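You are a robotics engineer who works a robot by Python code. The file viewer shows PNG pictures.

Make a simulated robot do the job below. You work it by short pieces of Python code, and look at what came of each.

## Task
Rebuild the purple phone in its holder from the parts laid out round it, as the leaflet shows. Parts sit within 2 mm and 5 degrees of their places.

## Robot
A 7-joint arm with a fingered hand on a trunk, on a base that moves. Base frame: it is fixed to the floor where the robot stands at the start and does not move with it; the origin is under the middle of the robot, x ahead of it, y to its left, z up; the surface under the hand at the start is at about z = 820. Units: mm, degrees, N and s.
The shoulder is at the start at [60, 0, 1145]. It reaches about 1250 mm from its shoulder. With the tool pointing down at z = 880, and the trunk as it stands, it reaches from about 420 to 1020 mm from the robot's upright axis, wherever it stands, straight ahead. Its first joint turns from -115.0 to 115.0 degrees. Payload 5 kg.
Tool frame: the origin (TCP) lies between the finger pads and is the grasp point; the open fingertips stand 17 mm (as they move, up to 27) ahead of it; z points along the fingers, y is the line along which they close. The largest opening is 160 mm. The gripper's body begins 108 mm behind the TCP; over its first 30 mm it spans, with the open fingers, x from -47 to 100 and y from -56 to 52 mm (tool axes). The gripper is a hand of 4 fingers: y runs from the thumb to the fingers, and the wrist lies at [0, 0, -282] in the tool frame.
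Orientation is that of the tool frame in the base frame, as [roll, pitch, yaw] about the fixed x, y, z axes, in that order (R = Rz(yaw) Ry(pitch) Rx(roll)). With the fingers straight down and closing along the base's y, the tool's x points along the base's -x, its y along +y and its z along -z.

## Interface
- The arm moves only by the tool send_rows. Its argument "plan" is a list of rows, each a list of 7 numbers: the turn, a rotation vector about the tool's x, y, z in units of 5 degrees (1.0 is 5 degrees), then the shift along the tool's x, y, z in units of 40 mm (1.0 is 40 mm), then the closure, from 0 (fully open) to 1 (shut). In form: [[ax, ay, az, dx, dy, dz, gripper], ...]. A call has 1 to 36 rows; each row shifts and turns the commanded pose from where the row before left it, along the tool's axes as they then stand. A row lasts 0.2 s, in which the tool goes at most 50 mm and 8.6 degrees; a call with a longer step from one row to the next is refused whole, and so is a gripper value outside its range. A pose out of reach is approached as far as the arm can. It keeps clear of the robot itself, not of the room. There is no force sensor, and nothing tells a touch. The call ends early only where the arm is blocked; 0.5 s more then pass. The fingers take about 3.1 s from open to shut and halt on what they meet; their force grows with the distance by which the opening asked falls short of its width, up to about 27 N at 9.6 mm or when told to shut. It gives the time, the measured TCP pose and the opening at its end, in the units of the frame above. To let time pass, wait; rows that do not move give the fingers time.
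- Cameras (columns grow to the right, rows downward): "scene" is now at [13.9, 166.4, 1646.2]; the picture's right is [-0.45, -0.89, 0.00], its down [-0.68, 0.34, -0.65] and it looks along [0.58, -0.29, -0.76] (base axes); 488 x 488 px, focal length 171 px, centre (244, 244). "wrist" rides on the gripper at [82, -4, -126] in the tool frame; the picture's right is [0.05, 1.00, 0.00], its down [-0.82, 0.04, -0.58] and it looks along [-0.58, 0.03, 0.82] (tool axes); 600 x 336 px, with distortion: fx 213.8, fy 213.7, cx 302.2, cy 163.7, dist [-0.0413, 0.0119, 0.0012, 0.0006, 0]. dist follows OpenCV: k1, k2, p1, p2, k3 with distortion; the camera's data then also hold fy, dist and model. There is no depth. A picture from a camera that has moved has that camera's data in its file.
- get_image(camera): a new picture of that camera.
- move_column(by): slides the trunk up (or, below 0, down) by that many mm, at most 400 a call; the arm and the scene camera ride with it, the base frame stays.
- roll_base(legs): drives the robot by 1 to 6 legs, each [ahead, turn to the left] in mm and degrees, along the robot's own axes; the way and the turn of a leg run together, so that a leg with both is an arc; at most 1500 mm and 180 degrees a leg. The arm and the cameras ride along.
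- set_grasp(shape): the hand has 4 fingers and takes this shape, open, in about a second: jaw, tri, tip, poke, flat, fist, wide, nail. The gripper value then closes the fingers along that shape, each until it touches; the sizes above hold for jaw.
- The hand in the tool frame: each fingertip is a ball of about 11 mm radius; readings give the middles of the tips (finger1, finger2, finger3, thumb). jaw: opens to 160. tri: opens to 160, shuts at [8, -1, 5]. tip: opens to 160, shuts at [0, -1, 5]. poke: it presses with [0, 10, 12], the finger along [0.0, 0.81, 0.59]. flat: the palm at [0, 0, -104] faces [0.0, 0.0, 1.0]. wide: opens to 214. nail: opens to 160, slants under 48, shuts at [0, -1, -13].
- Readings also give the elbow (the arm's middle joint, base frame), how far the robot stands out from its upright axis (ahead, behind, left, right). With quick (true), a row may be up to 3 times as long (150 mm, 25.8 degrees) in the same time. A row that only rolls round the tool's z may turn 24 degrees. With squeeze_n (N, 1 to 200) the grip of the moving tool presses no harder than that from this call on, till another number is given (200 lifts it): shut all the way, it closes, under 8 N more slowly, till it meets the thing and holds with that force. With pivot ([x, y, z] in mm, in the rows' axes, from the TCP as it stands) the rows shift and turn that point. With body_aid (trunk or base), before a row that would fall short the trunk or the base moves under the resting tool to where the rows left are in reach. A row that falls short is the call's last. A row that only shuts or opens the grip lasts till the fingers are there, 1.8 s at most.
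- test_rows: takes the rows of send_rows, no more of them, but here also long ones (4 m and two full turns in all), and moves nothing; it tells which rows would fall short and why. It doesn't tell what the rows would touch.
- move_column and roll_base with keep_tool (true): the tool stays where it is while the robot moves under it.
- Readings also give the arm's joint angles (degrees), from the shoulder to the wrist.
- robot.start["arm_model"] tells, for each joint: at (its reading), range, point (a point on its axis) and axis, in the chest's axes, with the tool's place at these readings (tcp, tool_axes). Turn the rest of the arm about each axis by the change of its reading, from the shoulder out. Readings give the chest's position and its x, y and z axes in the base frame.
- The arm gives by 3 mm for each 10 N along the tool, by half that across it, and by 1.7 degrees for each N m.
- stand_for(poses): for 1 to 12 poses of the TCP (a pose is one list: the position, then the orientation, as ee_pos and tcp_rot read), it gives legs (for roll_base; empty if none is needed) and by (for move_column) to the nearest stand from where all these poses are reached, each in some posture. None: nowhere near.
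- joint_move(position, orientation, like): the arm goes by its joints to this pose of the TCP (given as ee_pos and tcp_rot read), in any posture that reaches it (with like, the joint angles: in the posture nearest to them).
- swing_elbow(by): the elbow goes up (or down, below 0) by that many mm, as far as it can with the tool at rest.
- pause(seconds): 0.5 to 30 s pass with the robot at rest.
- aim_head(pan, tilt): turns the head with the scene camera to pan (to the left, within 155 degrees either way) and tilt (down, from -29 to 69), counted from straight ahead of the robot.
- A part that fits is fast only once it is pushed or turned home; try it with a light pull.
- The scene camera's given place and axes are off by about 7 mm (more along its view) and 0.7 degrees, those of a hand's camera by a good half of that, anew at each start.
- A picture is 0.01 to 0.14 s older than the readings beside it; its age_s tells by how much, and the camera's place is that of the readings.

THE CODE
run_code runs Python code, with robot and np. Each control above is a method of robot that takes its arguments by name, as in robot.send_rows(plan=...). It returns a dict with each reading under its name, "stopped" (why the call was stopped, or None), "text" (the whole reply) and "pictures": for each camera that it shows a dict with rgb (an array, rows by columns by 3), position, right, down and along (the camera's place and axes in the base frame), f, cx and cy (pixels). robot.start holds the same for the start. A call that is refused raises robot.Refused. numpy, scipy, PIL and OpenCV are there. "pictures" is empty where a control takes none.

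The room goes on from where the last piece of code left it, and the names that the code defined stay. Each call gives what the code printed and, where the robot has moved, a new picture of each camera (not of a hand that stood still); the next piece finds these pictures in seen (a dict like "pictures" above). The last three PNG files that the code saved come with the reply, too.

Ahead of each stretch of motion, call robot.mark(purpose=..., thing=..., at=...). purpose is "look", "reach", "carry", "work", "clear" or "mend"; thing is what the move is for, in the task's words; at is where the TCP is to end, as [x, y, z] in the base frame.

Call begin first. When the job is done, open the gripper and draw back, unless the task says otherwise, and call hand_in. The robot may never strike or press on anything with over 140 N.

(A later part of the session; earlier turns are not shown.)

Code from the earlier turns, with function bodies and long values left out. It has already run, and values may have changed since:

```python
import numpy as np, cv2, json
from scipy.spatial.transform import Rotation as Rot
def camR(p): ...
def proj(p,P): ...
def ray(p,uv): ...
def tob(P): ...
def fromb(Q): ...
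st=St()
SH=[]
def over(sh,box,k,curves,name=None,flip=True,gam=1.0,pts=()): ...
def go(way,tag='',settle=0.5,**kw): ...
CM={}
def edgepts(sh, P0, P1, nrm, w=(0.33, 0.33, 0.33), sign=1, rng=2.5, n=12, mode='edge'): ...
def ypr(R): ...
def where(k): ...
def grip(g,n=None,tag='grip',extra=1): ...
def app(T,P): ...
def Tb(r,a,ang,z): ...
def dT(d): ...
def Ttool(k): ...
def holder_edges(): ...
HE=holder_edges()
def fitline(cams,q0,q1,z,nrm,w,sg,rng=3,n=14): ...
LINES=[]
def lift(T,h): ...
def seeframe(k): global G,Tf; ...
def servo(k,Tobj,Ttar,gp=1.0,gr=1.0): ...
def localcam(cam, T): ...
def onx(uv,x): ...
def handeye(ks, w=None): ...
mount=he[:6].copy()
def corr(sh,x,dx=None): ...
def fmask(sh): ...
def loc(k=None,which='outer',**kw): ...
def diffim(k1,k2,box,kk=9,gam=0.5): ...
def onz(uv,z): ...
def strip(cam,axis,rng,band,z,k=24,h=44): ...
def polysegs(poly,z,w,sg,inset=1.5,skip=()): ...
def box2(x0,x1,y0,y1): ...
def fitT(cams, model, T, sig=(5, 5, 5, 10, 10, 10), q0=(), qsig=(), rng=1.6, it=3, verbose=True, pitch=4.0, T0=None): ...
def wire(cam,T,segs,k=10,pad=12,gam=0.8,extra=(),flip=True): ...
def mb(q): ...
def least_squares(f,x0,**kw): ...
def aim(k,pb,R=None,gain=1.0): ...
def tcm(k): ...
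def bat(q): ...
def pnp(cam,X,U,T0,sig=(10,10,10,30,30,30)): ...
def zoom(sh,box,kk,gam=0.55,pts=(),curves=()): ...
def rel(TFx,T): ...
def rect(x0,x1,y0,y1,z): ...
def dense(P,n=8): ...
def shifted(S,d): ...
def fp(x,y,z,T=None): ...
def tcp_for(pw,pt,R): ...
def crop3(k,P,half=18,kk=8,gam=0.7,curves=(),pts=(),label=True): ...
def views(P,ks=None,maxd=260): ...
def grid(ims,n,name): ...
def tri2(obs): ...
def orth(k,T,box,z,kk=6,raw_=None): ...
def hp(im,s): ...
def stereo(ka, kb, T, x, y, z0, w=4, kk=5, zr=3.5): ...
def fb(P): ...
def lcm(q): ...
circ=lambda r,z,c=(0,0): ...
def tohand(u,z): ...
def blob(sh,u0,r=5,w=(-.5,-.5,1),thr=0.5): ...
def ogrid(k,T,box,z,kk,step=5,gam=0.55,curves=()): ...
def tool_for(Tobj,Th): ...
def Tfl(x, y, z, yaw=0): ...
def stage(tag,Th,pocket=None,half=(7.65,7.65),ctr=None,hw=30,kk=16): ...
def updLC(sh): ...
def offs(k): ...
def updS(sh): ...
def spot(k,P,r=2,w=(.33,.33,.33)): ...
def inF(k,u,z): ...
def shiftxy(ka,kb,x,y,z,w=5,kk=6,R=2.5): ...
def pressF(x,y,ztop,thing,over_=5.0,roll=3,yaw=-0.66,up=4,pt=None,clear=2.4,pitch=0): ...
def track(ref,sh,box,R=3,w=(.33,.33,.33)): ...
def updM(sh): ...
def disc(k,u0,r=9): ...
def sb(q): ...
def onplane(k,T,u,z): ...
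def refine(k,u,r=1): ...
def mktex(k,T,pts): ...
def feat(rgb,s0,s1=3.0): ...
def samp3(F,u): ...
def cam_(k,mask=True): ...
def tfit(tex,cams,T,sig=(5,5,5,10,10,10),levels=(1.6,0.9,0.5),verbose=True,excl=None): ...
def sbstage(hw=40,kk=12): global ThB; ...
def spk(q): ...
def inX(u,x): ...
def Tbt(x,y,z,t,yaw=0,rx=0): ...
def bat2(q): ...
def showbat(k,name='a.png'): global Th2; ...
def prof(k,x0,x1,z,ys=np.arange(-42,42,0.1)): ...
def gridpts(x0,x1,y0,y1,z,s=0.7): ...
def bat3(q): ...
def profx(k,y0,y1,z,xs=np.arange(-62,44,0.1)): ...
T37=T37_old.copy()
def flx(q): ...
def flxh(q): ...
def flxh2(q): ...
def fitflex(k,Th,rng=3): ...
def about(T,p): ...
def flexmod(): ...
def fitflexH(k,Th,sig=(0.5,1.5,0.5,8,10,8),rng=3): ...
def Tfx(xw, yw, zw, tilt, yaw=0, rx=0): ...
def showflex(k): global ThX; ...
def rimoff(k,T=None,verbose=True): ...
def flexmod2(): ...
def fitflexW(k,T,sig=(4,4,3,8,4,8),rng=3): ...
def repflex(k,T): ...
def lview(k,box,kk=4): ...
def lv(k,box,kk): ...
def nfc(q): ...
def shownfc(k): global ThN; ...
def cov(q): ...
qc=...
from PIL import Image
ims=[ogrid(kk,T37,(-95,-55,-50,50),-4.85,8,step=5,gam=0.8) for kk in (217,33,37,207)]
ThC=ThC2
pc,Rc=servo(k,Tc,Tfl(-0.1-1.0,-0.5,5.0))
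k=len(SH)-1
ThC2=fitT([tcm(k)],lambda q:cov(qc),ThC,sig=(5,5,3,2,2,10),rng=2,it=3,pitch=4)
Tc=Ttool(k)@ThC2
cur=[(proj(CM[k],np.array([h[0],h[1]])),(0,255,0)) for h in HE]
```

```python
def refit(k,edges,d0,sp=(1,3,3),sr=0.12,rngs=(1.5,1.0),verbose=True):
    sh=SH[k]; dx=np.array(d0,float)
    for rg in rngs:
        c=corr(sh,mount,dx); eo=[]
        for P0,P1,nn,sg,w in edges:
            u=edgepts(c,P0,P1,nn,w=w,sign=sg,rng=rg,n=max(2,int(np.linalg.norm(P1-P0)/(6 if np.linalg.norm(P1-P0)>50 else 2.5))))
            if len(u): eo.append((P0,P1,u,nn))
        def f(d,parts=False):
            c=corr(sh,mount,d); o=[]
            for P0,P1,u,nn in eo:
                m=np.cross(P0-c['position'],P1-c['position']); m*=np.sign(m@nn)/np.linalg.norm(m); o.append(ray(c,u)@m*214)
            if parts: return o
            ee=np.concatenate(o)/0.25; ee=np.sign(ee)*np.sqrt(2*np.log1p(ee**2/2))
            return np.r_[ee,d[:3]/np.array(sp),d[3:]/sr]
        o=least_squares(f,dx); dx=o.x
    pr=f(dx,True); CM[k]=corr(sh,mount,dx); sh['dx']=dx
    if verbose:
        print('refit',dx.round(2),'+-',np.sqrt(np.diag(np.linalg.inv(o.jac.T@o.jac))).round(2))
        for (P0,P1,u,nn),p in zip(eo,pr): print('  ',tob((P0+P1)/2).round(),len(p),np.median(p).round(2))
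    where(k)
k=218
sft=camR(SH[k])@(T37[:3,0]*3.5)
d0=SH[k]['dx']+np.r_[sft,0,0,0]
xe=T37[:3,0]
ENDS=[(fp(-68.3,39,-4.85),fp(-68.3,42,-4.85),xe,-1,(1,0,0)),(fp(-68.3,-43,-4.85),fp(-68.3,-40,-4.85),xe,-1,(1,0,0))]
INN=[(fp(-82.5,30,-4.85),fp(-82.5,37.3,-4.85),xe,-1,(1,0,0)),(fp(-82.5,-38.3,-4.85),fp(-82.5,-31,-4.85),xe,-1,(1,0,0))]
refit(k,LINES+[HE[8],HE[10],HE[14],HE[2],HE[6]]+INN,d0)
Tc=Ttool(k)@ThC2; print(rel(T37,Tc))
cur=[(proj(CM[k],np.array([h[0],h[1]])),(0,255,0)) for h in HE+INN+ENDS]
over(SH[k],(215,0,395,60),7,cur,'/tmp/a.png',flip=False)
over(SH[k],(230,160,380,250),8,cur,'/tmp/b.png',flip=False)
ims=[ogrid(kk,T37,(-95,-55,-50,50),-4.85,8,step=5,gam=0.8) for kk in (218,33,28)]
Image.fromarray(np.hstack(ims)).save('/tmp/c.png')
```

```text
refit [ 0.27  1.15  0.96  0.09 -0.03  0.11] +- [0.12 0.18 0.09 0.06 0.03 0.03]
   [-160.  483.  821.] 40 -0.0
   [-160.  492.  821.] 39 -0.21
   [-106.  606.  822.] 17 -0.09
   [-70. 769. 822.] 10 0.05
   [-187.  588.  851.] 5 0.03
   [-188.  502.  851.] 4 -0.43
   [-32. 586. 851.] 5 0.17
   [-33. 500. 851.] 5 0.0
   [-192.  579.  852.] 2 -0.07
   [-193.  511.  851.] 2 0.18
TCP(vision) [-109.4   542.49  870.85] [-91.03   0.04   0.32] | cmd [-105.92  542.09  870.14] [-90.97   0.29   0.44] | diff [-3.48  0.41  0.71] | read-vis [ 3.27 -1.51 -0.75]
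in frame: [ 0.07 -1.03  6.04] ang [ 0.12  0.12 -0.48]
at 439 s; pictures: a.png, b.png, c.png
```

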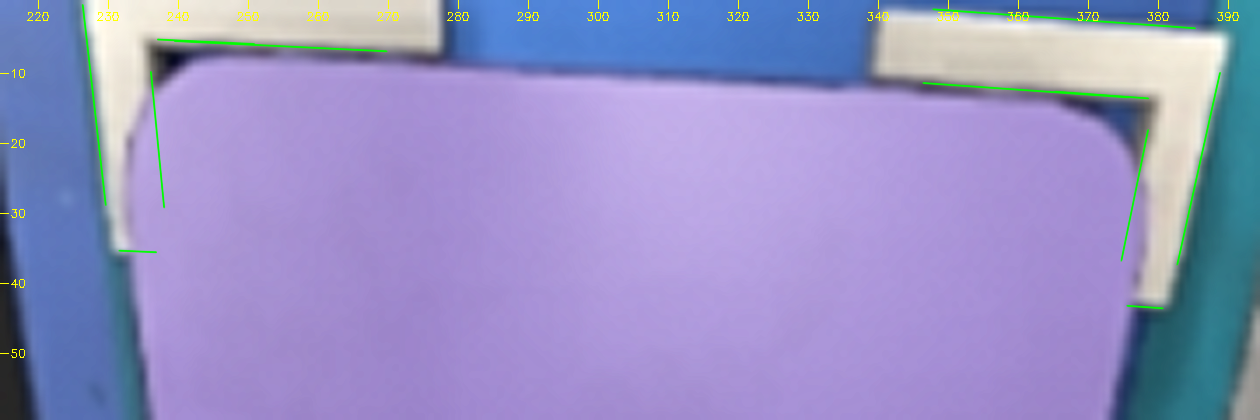

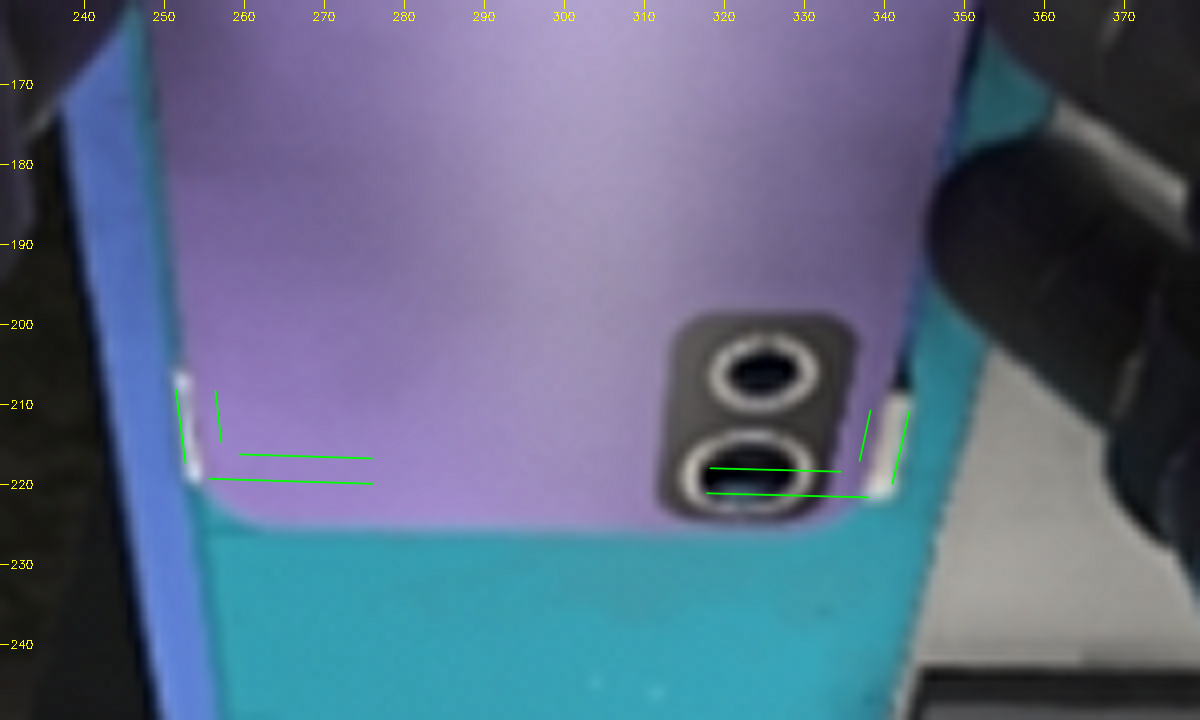

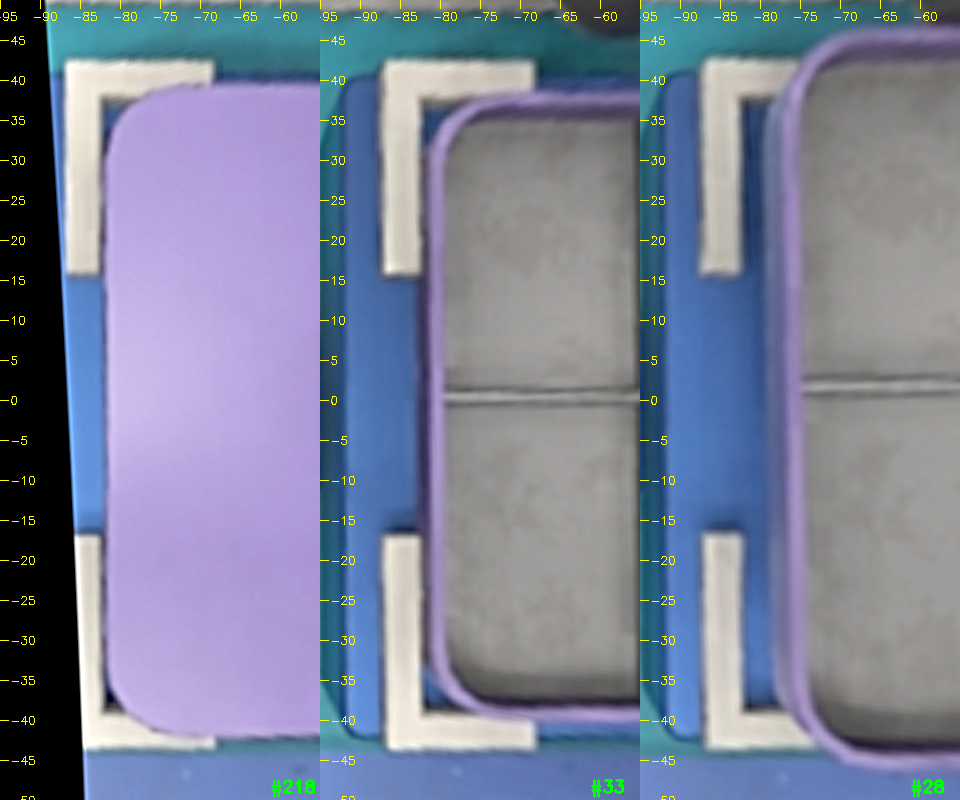

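```python
ThC=ThC2
pc=st.p+fromb([-0.1,0.1,-5.6])
sh=go([(pc,None,None,1.4)],'cover down',settle=0.5)
k=len(SH)-1; SH[k]['mask']=fmask(SH[k])
refit(k,LINES+[HE[8],HE[10],HE[14],HE[2],HE[6]]+INN,SH[218]['dx'],rngs=(2,1.2,1.0))
ThC2=fitT([tcm(k)],lambda q:cov(qc),ThC,sig=(5,5,3,2,2,10),rng=2,it=3,pitch=4); print(ThC2.round(3))
Tc=Ttool(k)@ThC2; print(rel(T37,Tc))
cur=[(proj(CM[k],np.array([h[0],h[1]])),(0,255,0)) for h in HE+INN+ENDS]
over(SH[k],(215,0,395,60),7,cur,'/tmp/a.png',flip=False)
over(SH[k],(230,160,380,250),8,[],'/tmp/b.png',flip=False)
```

```text
t 440.4 stopped None | bench [-106.   541.6  866.4] err(b) [ 0.  -0.6  1.9] rot err [0.14 0.09 0.03] open 72.2 j [4.3, 30.1, -14.9, 128.9, 18.9, 22.7, -7.2]
shot 219 cover down
refit [0.45 0.6  0.48 0.15 0.02 0.01] +- [0.12 0.17 0.08 0.05 0.03 0.03]
   [-160.  483.  821.] 39 -0.04
   [-160.  492.  821.] 35 -0.09
   [-106.  606.  822.] 17 -0.08
   [-70. 769. 822.] 9 0.07
   [-187.  588.  851.] 5 -0.03
   [-188.  502.  851.] 4 -0.27
   [-32. 586. 851.] 5 0.13
   [-33. 500. 851.] 5 -0.26
   [-192.  579.  852.] 2 -0.11
   [-193.  511.  851.] 2 0.11
TCP(vision) [-109.32  543.53  866.29] [-91.02   0.02   0.38] | cmd [-106.02  542.19  864.54] [-90.97   0.29   0.44] | diff [-3.3   1.34  1.75] | read-vis [ 3.32 -1.92  0.11]
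fitT n 67 med 0.18 sd [0.05 0.08 0.1  0.34 0.08 0.05] q [] 
[[-1.     0.008 -0.024  0.535]
 [ 0.008  1.     0.002 -0.027]
 [ 0.024  0.002 -1.     6.169]
 [ 0.     0.     0.     1.   ]]
in frame: [ 0.14 -0.92  3.95] ang [0.13 1.24 0.14]
at 440 s; pictures: scene, wrist, a.png, b.png
```

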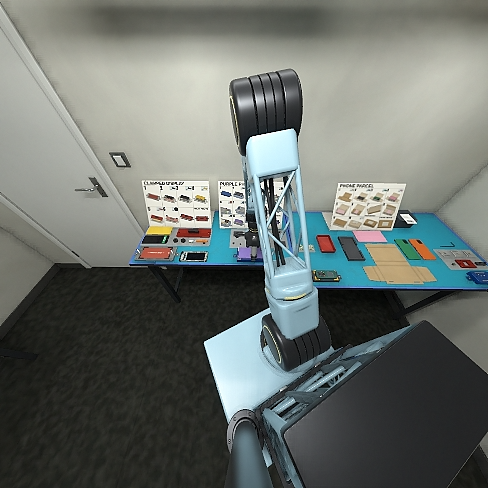

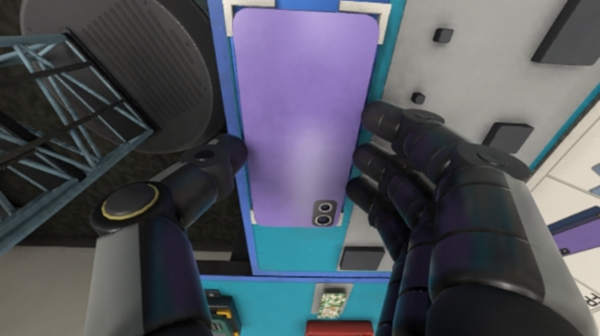

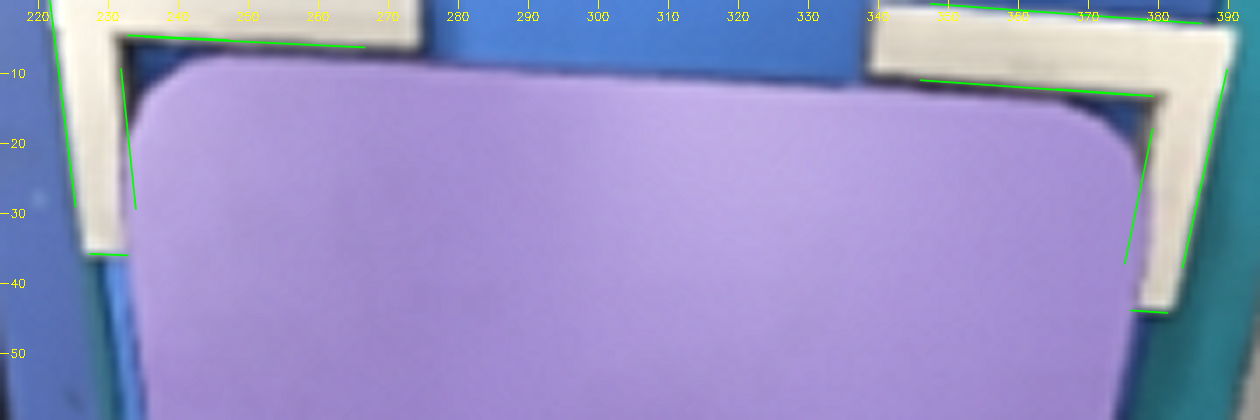

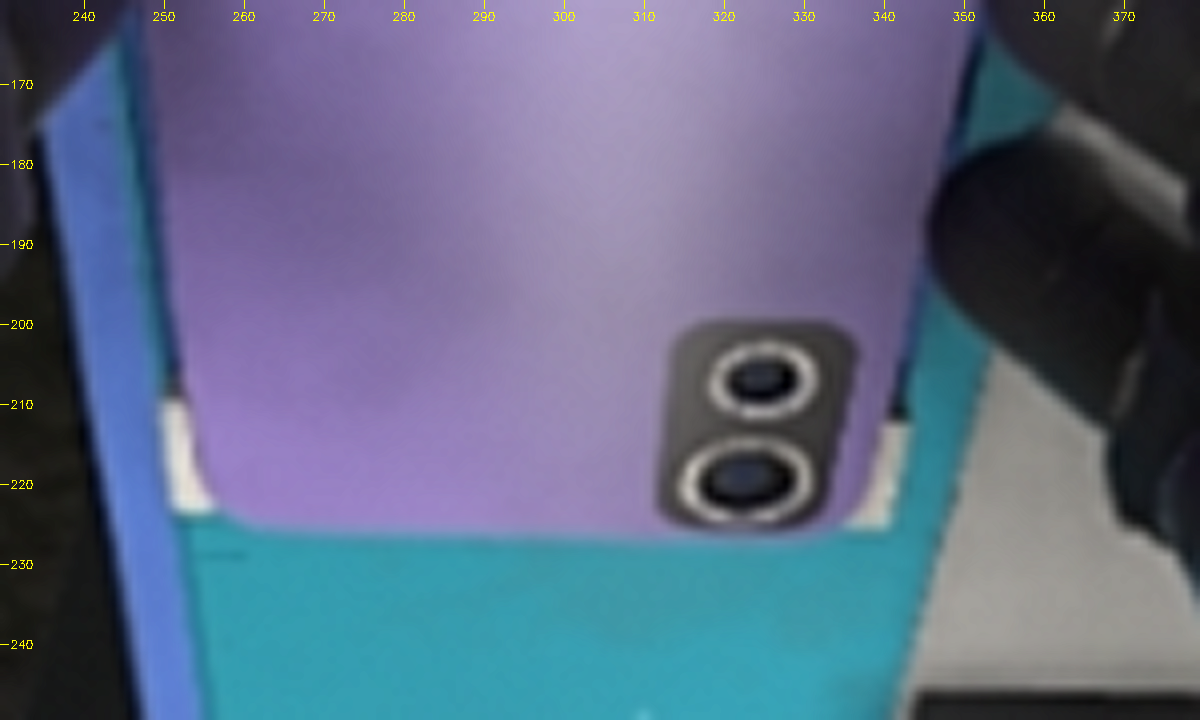

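```python
robot.mark(purpose='clear',thing='purple back cover',at=[float(v) for v in st.p+[0,0,16]])
g=1-(88-0.5)/160
sh=grip(g,None,'release cover',1)
k=len(SH)-1; SH[k]['mask']=fmask(SH[k])
refit(k,LINES+[HE[8],HE[10],HE[14],HE[2],HE[6]]+INN,SH[219]['dx'],rngs=(2,1.2,1.0),verbose=False)
ThC3=fitT([tcm(k)],lambda q:cov(qc),ThC,sig=(5,5,3,2,2,10),rng=2,it=3,pitch=4,verbose=2); print(ThC3.round(3))
Tc=Ttool(k)@ThC3; print(rel(T37,Tc))
Image.fromarray(SH[k]['rgb'][0:260,180:420]).resize((960,1040),Image.LANCZOS).save('/tmp/w.png')
```

```text
t 441.8 stopped None | bench [-105.9  541.7  865.7] err(b) [ 0.1 -0.5  1.2] rot err [0.14 0.09 0.03] open 86.9 j [4.3, 30.1, -14.9, 128.8, 18.9, 22.7, -7.2]
tips [[30.6, 53.4, 5.5], [0.1, 54.2, 6.7], [-30.0, 54.6, 6.2], [-0.3, -56.6, 3.7]]
shot 220 release cover
TCP(vision) [-109.33  543.61  865.68] [-91.     0.06   0.31] | cmd [-106.02  542.19  864.54] [-90.97   0.29   0.44] | diff [-3.31  1.43  1.15] | read-vis [ 3.42 -1.96  0.02]
fitT n 92 med 0.26 sd [0.05 0.08 0.08 0.34 0.07 0.05] q [] [(0, 0, 0.2), (0, 1, 0.1), (0, 2, -0.1), (0, 3, -0.0)]
[[-1.     0.013 -0.024  0.539]
 [ 0.013  1.    -0.008  0.223]
 [ 0.024 -0.008 -1.     5.307]
 [ 0.     0.     0.     1.   ]]
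in frame: [ 0.14 -0.6   4.21] ang [0.48 1.22 0.68]
at 442 s; pictures: scene, wrist, w.png
```

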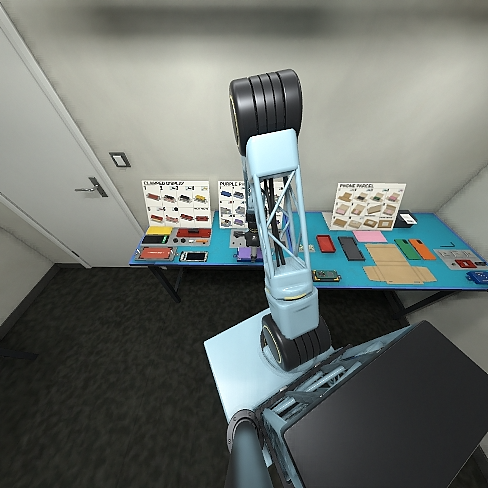

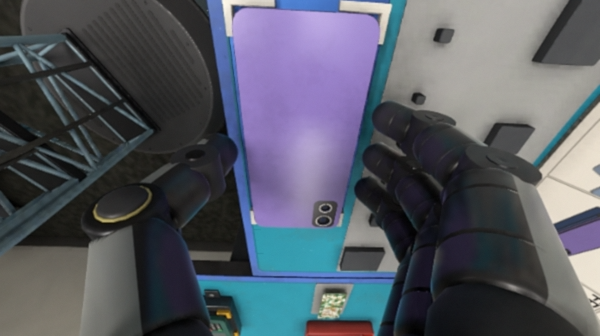

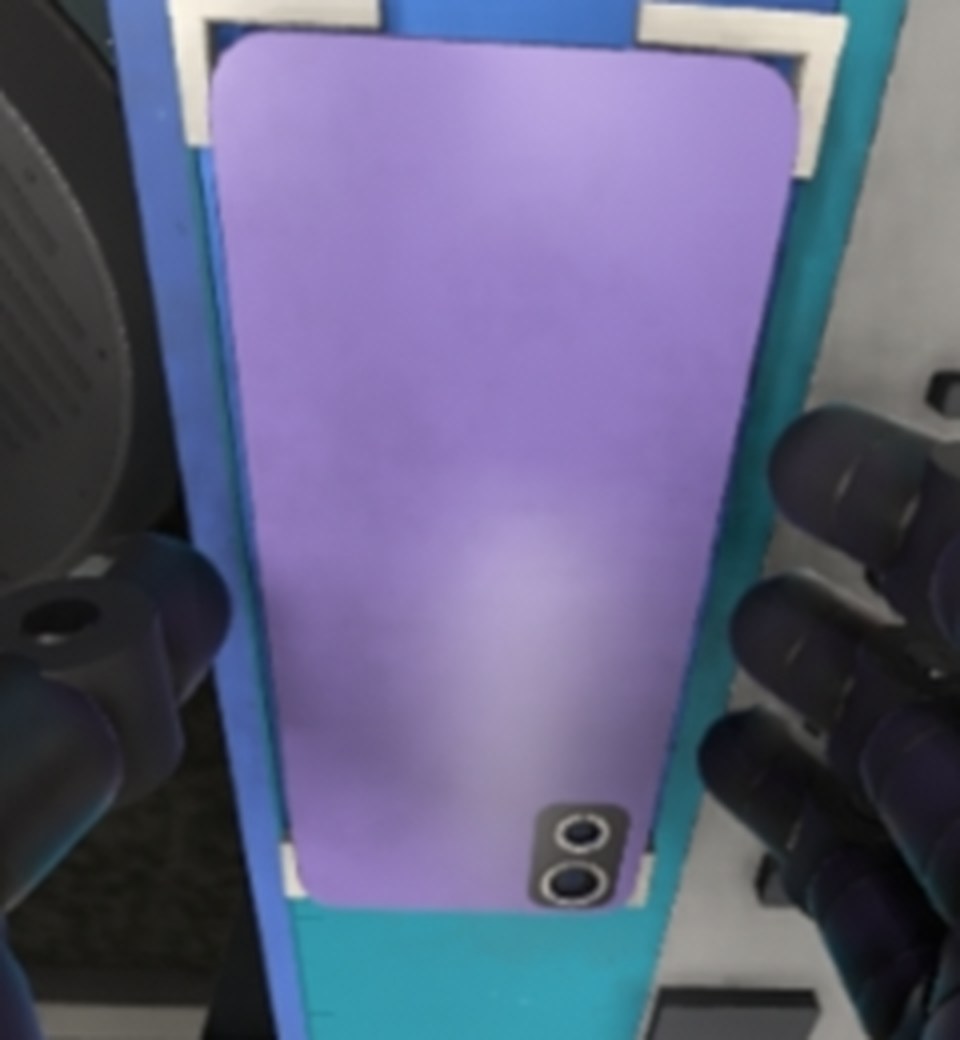

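```python
def covR(q,w=(1,0,0)):
    L,W=q[:2]; S_=lambda a,b,n,sg,w:(np.array(a,float),np.array(b,float),np.array(n,float),sg,w)
    return [S_([-L/2+18,W/2,0],[L/2-22,W/2,0],[0,1,0],-1,w),S_([-L/2+18,-W/2,0],[L/2-22,-W/2,0],[0,-1,0],-1,w),S_([L/2,-W/2+12,0],[L/2,W/2-30,0],[1,0,0],-1,w),S_([-L/2,-14,0],[-L/2,14,0],[-1,0,0],-1,w)]
for kk in (215,216,217,218,219,220):
    T_=fitT([tcm(kk)],lambda q:covR(qc),ThC,sig=(5,5,3,2,2,10),rng=2,it=3,pitch=3,verbose=2)
    print(kk,T_[:3,3].round(2),Rot.from_matrix(np.diag([-1,1,-1.])@T_[:3,:3]).as_euler('ZYX',degrees=True).round(2),rel(T37,Ttool(kk)@T_) if kk in CM else '')
```

```text
fitT n 68 med 0.25 sd [0.06 0.14 0.1  0.79 0.15 0.06] q [] [(0, 0, 0.0), (0, 1, 0.0), (0, 2, -0.5), (0, 3, -0.0)]
215 [0.31 0.28 8.97] [-0.27 -0.97 -1.82] in frame: [181.15  88.67 -18.64] ang [88.45 -0.98 -0.8 ]
fitT n 66 med 0.11 sd [0.05 0.12 0.1  0.56 0.11 0.07] q [] [(0, 0, -0.0), (0, 1, 0.1), (0, 2, -0.0), (0, 3, 0.0)]
216 [0.27 1.06 9.22] [ 0.31 -0.28 -3.46] in frame: [180.36  88.71 -19.07] ang [89.03 -0.31 -2.37]
fitT n 69 med 0.1 sd [0.05 0.1  0.09 0.52 0.09 0.05] q [] [(0, 0, 0.0), (0, 1, 0.1), (0, 2, -0.0), (0, 3, 0.0)]
217 [0.25 0.77 9.67] [ 0.48 -0.35 -0.97] in frame: [-2.63  1.35 13.31] ang [ 0.12 -0.06 -0.73]
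fitT n 70 med 0.08 sd [0.05 0.1  0.08 0.52 0.09 0.05] q [] [(0, 0, -0.0), (0, 1, -0.0), (0, 2, 0.0), (0, 3, 0.0)]
218 [0.25 0.77 9.66] [ 0.37 -0.27 -1.44] in frame: [ 0.37 -1.14  5.02] ang [ 0.05 -0.42 -1.22]
fitT n 69 med 0.08 sd [0.05 0.1  0.08 0.49 0.09 0.04] q [] [(0, 0, 0.0), (0, 1, 0.0), (0, 2, -0.0), (0, 3, -0.0)]
219 [0.26 0.57 8.73] [ 0.2  -0.28 -1.04] in frame: [ 0.43 -0.31  1.4 ] ang [-0.11 -0.41 -0.78]
fitT n 102 med 0.08 sd [0.05 0.1  0.07 0.49 0.08 0.04] q [] [(0, 0, 0.0), (0, 1, 0.0), (0, 2, -0.0), (0, 3, -0.0)]
220 [0.27 0.6  8.01] [ 0.24 -0.33 -0.58] in frame: [ 0.42 -0.21  1.5 ] ang [-0.05 -0.5  -0.37]
at 442 s; pictures: none, as the robot has not moved
```

```python
p0=st.p.copy()
pup=p0+[0,0,13.5]; pdn=p0+[0,0,0.0]
robot.mark(purpose='work',thing='purple back cover',at=[float(v) for v in pdn])
g2=1-(30-0.5)/160
way=[(p0+[0,0,10],None,None,5),(pup,None,st.g+0.06,3.5),(pup+[0,0,0.01],None,st.g+0.12,1),(pup+[0,0,0.02],None,st.g+0.18,1),(pup+[0,0,0.01],None,st.g+0.24,1),(pup,None,st.g+0.30,1),(pup+[0,0,-1],None,g2,1),(pdn,None,None,1.8)]
sh=go(way,'press cover',settle=0.5)
k=len(SH)-1; SH[k]['mask']=fmask(SH[k]); print(st.last['fingertips'])
refit(k,LINES+[HE[8],HE[10],HE[14],HE[2],HE[6]]+INN,SH[220]['dx'],rngs=(2,1.2,1.0),verbose=False)
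Tcv=Tc=fitT([CM[k]|{'mask':SH[k]['mask']}],lambda q:covR(qc),Tfl(0.4,-0.2,1.5),sig=(5,5,3,2,2,10),rng=2,it=3,pitch=3,verbose=2); print(rel(T37,Tc))
Image.fromarray(SH[k]['rgb'][0:260,180:420]).resize((960,1040),Image.LANCZOS).save('/tmp/w.png')
```

```text
t 447.7 stopped None | bench [-105.6  544.3  873. ] err(b) [0.5 2.1 8.5] rot err [-0.26  0.19  0.03] open 31.8 j [4.0, 29.2, -15.3, 128.9, 18.4, 23.3, -6.9]
shot 221 press cover
[[29.9, 23.5, 5.0], [0.1, 24.3, 6.0], [-29.9, 24.1, 4.5], [-0.3, -27.6, 2.5]]
TCP(vision) [-108.26  544.61  874.3 ] [-91.03   0.03   0.66] | cmd [-106.02  542.19  864.54] [-90.97   0.29   0.44] | diff [-2.24  2.42  9.77] | read-vis [ 2.71 -0.32 -1.3 ]
fitT n 50 med 0.08 sd [0.06 0.12 0.1  0.61 0.1  0.1 ] q [] [(0, 0, 0.0), (0, 1, -0.0), (0, 2, 0.0), (0, 3, 0.0)]
in frame: [ 0.65  0.01 -0.1 ] ang [-0.26 -0.43 -0.06]
at 448 s; pictures: scene, wrist, w.png
```

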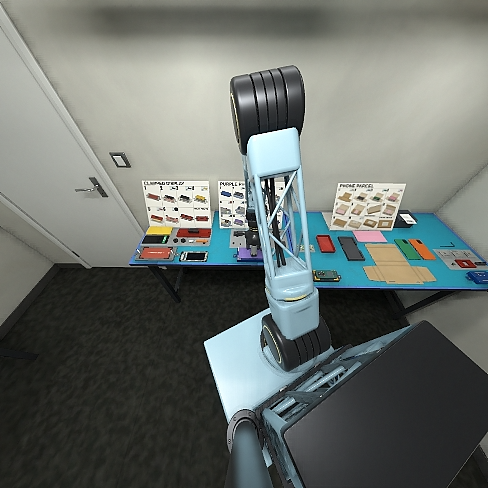

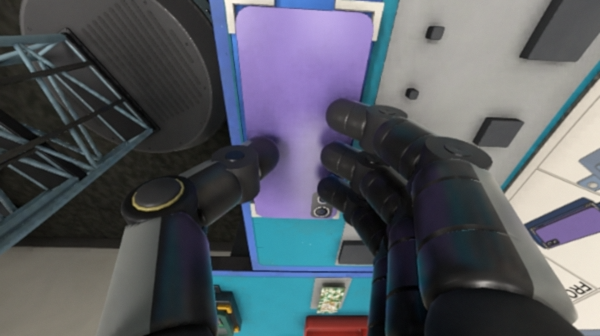

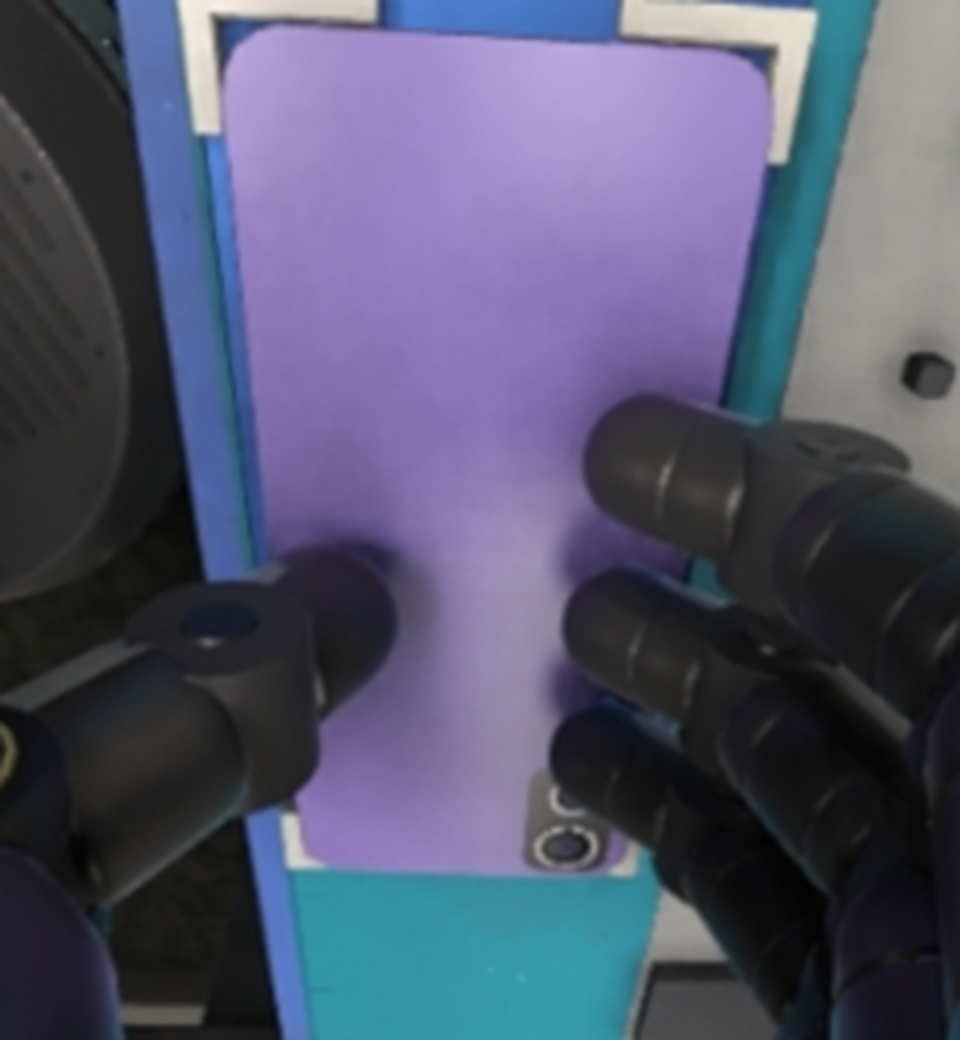

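```python
Ps=fromb([-103,645,829])
vs=views(Ps,list(CM),200); vs.sort(key=lambda v:v[1]); print(vs[:40])
Pl=fp(56,-38,-5.5)
vl=[v for v in views(Pl,list(CM),230) if v[2][1]<490]; vl.sort(key=lambda v:v[1]); print(vl[:40])
ims=[crop3(v[0],Ps,24,6) for v in vs[:12]]; ims=[i for i in ims if i is not None]
```

```text
[(45, 94, [-155, 645, 953]), (39, 98, [-108, 642, 948]), (40, 98, [-106, 642, 948]), (44, 98, [-154, 646, 958]), (66, 101, [-117, 658, 952]), (67, 101, [-116, 658, 952]), (49, 103, [-113, 657, 954]), (69, 103, [-114, 658, 954]), (48, 104, [-113, 657, 955]), (196, 106, [-31, 630, 941]), (56, 107, [-121, 644, 959]), (57, 107, [-121, 644, 960]), (38, 108, [-105, 642, 961]), (60, 108, [-122, 642, 960]), (61, 108, [-122, 642, 960]), (42, 109, [-190, 643, 965]), (62, 109, [-122, 643, 962]), (63, 109, [-122, 643, 962]), (64, 109, [-121, 642, 961]), (71, 110, [-109, 659, 962]), (50, 111, [-112, 658, 963]), (51, 111, [-112, 658, 963]), (58, 111, [-121, 644, 965]), (59, 111, [-121, 644, 965]), (191, 111, [-26, 632, 947]), (193, 111, [-26, 631, 946]), (65, 112, [-115, 657, 963]), (197, 112, [-27, 630, 948]), (198, 113, [-26, 630, 948]), (47, 114, [-112, 657, 966]), (195, 114, [-26, 631, 951]), (41, 115, [-108, 642, 969]), (54, 116, [-23, 635, 972]), (72, 116, [-112, 645, 970]), (194, 116, [-25, 631, 953]), (53, 117, [-43, 635, 972]), (55, 117, [-123, 643, 971]), (199, 118, [-26, 630, 954]), (190, 124, [-26, 633, 964]), (99, 127, [-168, 577, 943])]
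[(153, 105, [-172, 486, 976]), (151, 107, [-171, 486, 977]), (119, 108, [-31, 487, 969]), (105, 110, [-67, 489, 975]), (94, 111, [-53, 489, 975]), (102, 112, [-48, 488, 976]), (150, 112, [-171, 485, 983]), (90, 113, [-33, 488, 976]), (91, 113, [-36, 489, 976]), (93, 113, [-36, 489, 976]), (104, 113, [-48, 488, 976]), (115, 113, [-64, 487, 977]), (117, 113, [-64, 487, 976]), (89, 114, [-36, 487, 976]), (114, 114, [-65, 487, 978]), (35, 116, [-118, 467, 967]), (36, 116, [-118, 466, 966]), (113, 119, [-63, 486, 983]), (88, 120, [-35, 487, 983]), (101, 120, [-48, 488, 985]), (144, 121, [-202, 446, 970]), (80, 125, [-74, 460, 974]), (143, 127, [-202, 447, 979]), (205, 128, [-88, 457, 974]), (79, 131, [-72, 456, 975]), (34, 132, [-119, 466, 986]), (75, 133, [-56, 455, 978]), (76, 133, [-56, 455, 978]), (78, 133, [-65, 456, 979]), (203, 133, [-56, 450, 974]), (204, 133, [-83, 455, 979]), (74, 134, [-55, 455, 979]), (77, 134, [-52, 455, 978]), (201, 135, [-55, 451, 977]), (200, 137, [-57, 451, 980]), (81, 138, [-130, 476, 996]), (73, 140, [-53, 455, 986]), (145, 151, [-185, 448, 1004]), (207, 153, [-72, 475, 1018]), (138, 156, [-214, 463, 970])]
at 448 s; pictures: none, as the robot has not moved
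```

```python
grid([crop3(kk,Ps,28,6) for kk in (45,39,66,196,56,42,54,190,99,156,207,173)],4,'/tmp/a.png')
grid([crop3(kk,Pl,28,6) for kk in (153,119,35,144,80,205,75,204,207,138,145,25)],4,'/tmp/b.png')
```

```text
at 448 s; pictures: a.png, b.png
```

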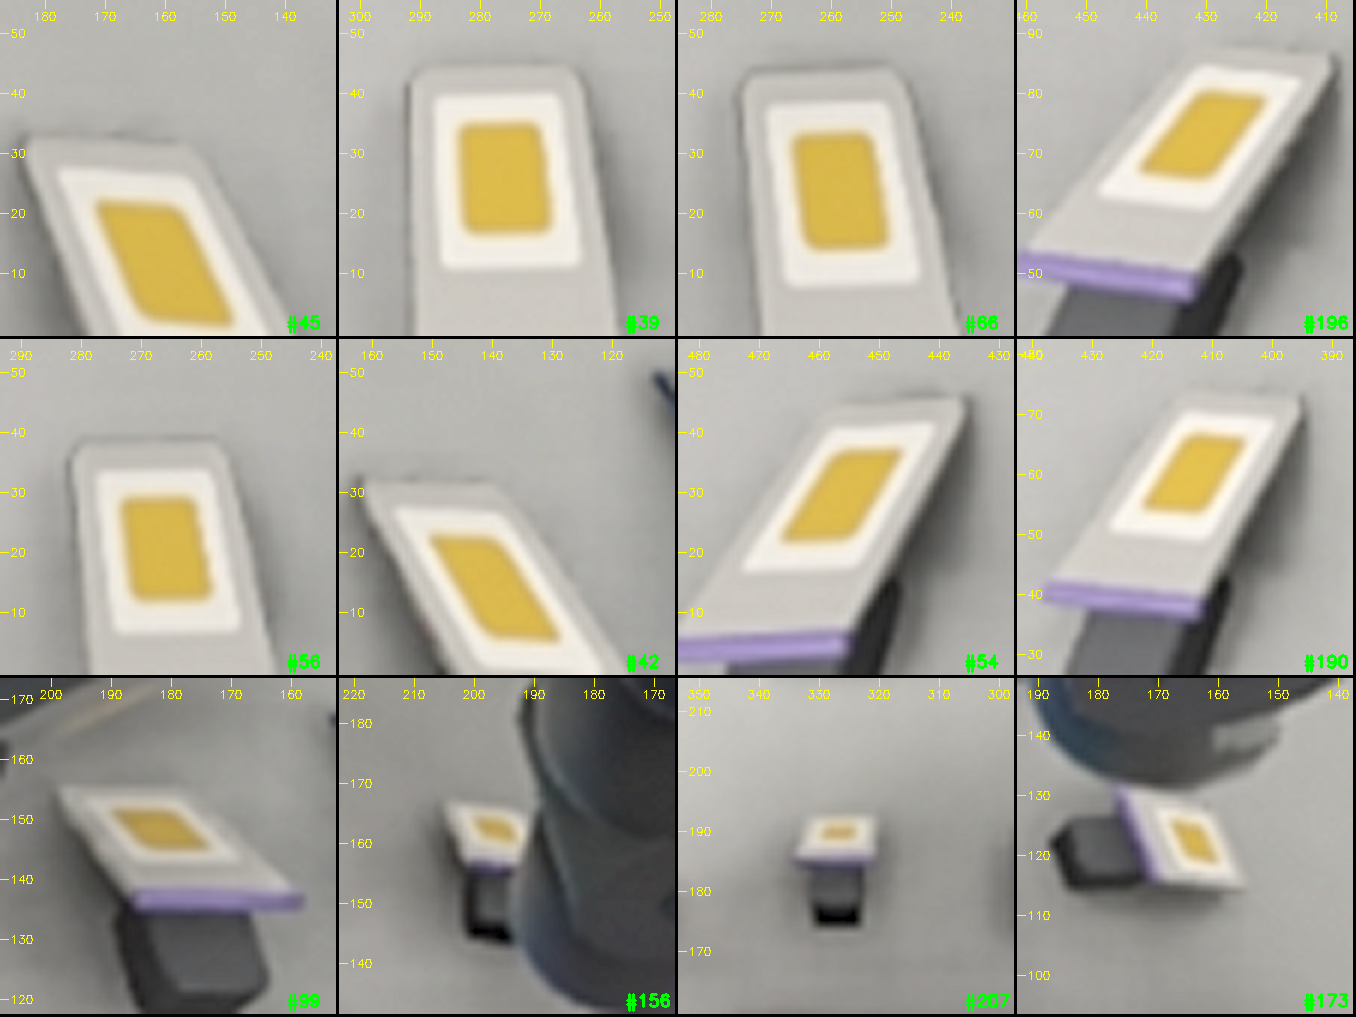

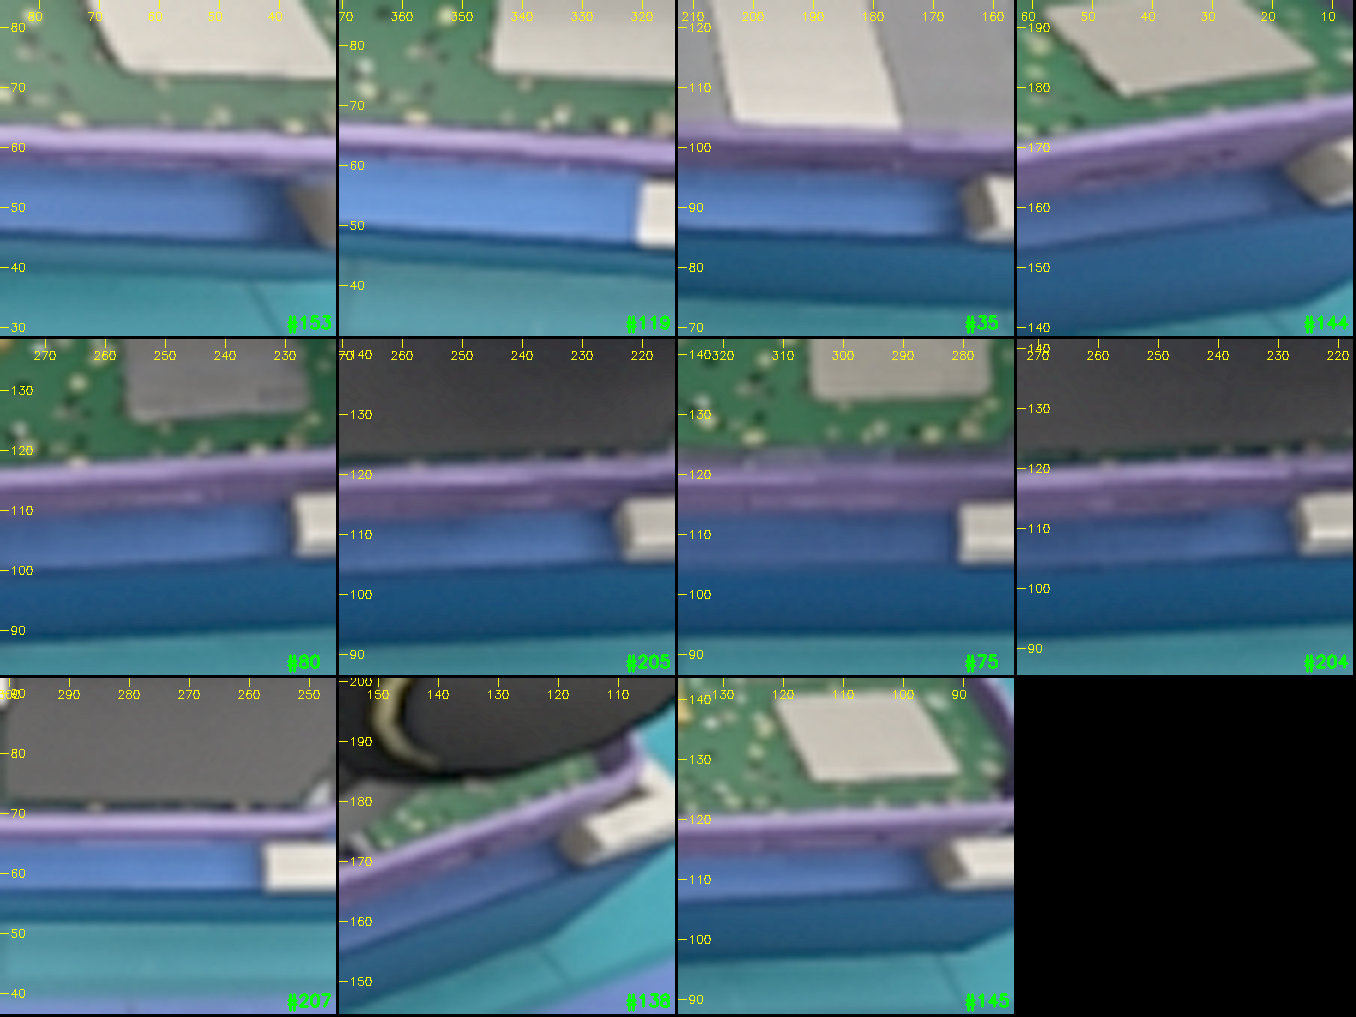

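```python
def wall(k,y=-38.2,box=(30,80,-13,3),kk=12,T=None,gam=0.7,lab=True):
    T=T37 if T is None else T
    x0,x1,z0,z1=box; xs=x0+(np.arange(int((x1-x0)*kk))+.5)/kk; zs=z1-(np.arange(int((z1-z0)*kk))+.5)/kk
    XX,ZZ=np.meshgrid(xs,zs); P=app(T,np.c_[XX.ravel(),np.full(XX.size,y),ZZ.ravel()])
    u=proj(CM[k],P).astype(np.float32).reshape(XX.shape+(2,))
    im=cv2.remap(SH[k]['rgb'],u[...,0],u[...,1],cv2.INTER_CUBIC)
    if not lab: return im
    im=np.ascontiguousarray((255*(im/255.)**gam).astype(np.uint8))
    for x in range(int(np.ceil(x0/5))*5,int(x1),5):
        p=int((x-x0)*kk); cv2.line(im,(p,0),(p,8),(255,255,0),1); cv2.putText(im,str(x),(p-8,20),0,0.38,(255,255,0),1)
    for z in range(int(np.ceil(z0/2))*2,int(z1),2):
        p=int((z1-z)*kk); cv2.line(im,(0,p),(8,p),(255,255,0),1); cv2.putText(im,str(z),(10,p+4),0,0.38,(255,255,0),1)
    cv2.putText(im,'#%d'%k,(im.shape[1]-50,im.shape[0]-8),0,0.55,(0,255,0),2)
    return im
ks=[144,143,145,73,74,75,76,77,78,79,200,201,203,204,205,136]
grid([wall(kk) for kk in ks[:12]],2,'/tmp/a.png')
# leaflet views
Pleaf=fromb([-110,790,850])
vs=views(Pleaf,list(CM),260); vs.sort(key=lambda v:v[1]); print(vs[:30])
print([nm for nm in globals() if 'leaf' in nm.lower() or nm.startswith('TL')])
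```

```text
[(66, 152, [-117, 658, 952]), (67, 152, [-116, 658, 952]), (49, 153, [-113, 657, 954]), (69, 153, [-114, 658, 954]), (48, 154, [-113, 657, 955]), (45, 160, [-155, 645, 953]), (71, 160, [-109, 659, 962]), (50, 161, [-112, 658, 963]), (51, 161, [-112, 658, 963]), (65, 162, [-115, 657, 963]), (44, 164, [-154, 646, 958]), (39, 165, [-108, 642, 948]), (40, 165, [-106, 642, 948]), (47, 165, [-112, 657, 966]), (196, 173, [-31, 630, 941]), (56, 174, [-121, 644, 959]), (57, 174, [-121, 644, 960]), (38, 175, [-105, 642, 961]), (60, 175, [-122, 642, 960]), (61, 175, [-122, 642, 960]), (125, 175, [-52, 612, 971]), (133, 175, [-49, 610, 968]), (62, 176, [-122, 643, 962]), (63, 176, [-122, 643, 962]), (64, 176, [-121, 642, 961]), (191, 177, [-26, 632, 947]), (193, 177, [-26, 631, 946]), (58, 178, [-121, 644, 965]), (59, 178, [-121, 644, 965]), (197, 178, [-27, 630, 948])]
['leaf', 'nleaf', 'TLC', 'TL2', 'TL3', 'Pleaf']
at 448 s; pictures: a.png
```

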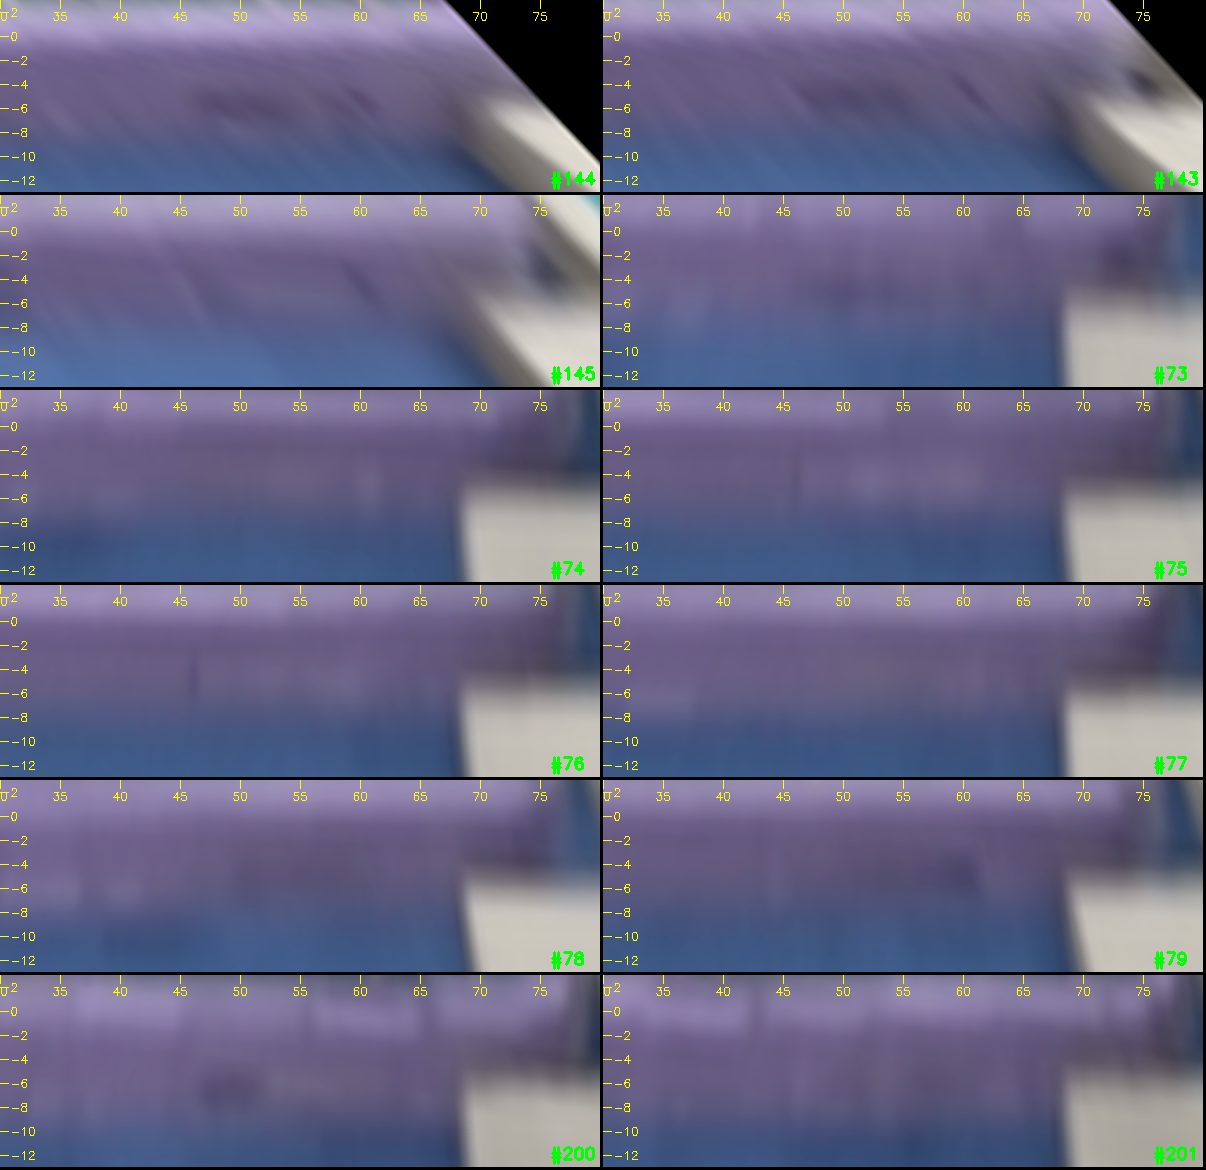

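```python
Ttr=Tb(-103.3,648.1,0,827.7)@dT(np.array([0,0,0,-23,0,0.]))
ks=[39,45,66,196,56,42,54,190,99,173]
ims=[ogrid(kk,Ttr,(-12,12,-18,14),0,11,step=2,gam=1.0) for kk in ks]
grid(ims,5,'/tmp/a.png')
```

```text
at 448 s; pictures: a.png
```

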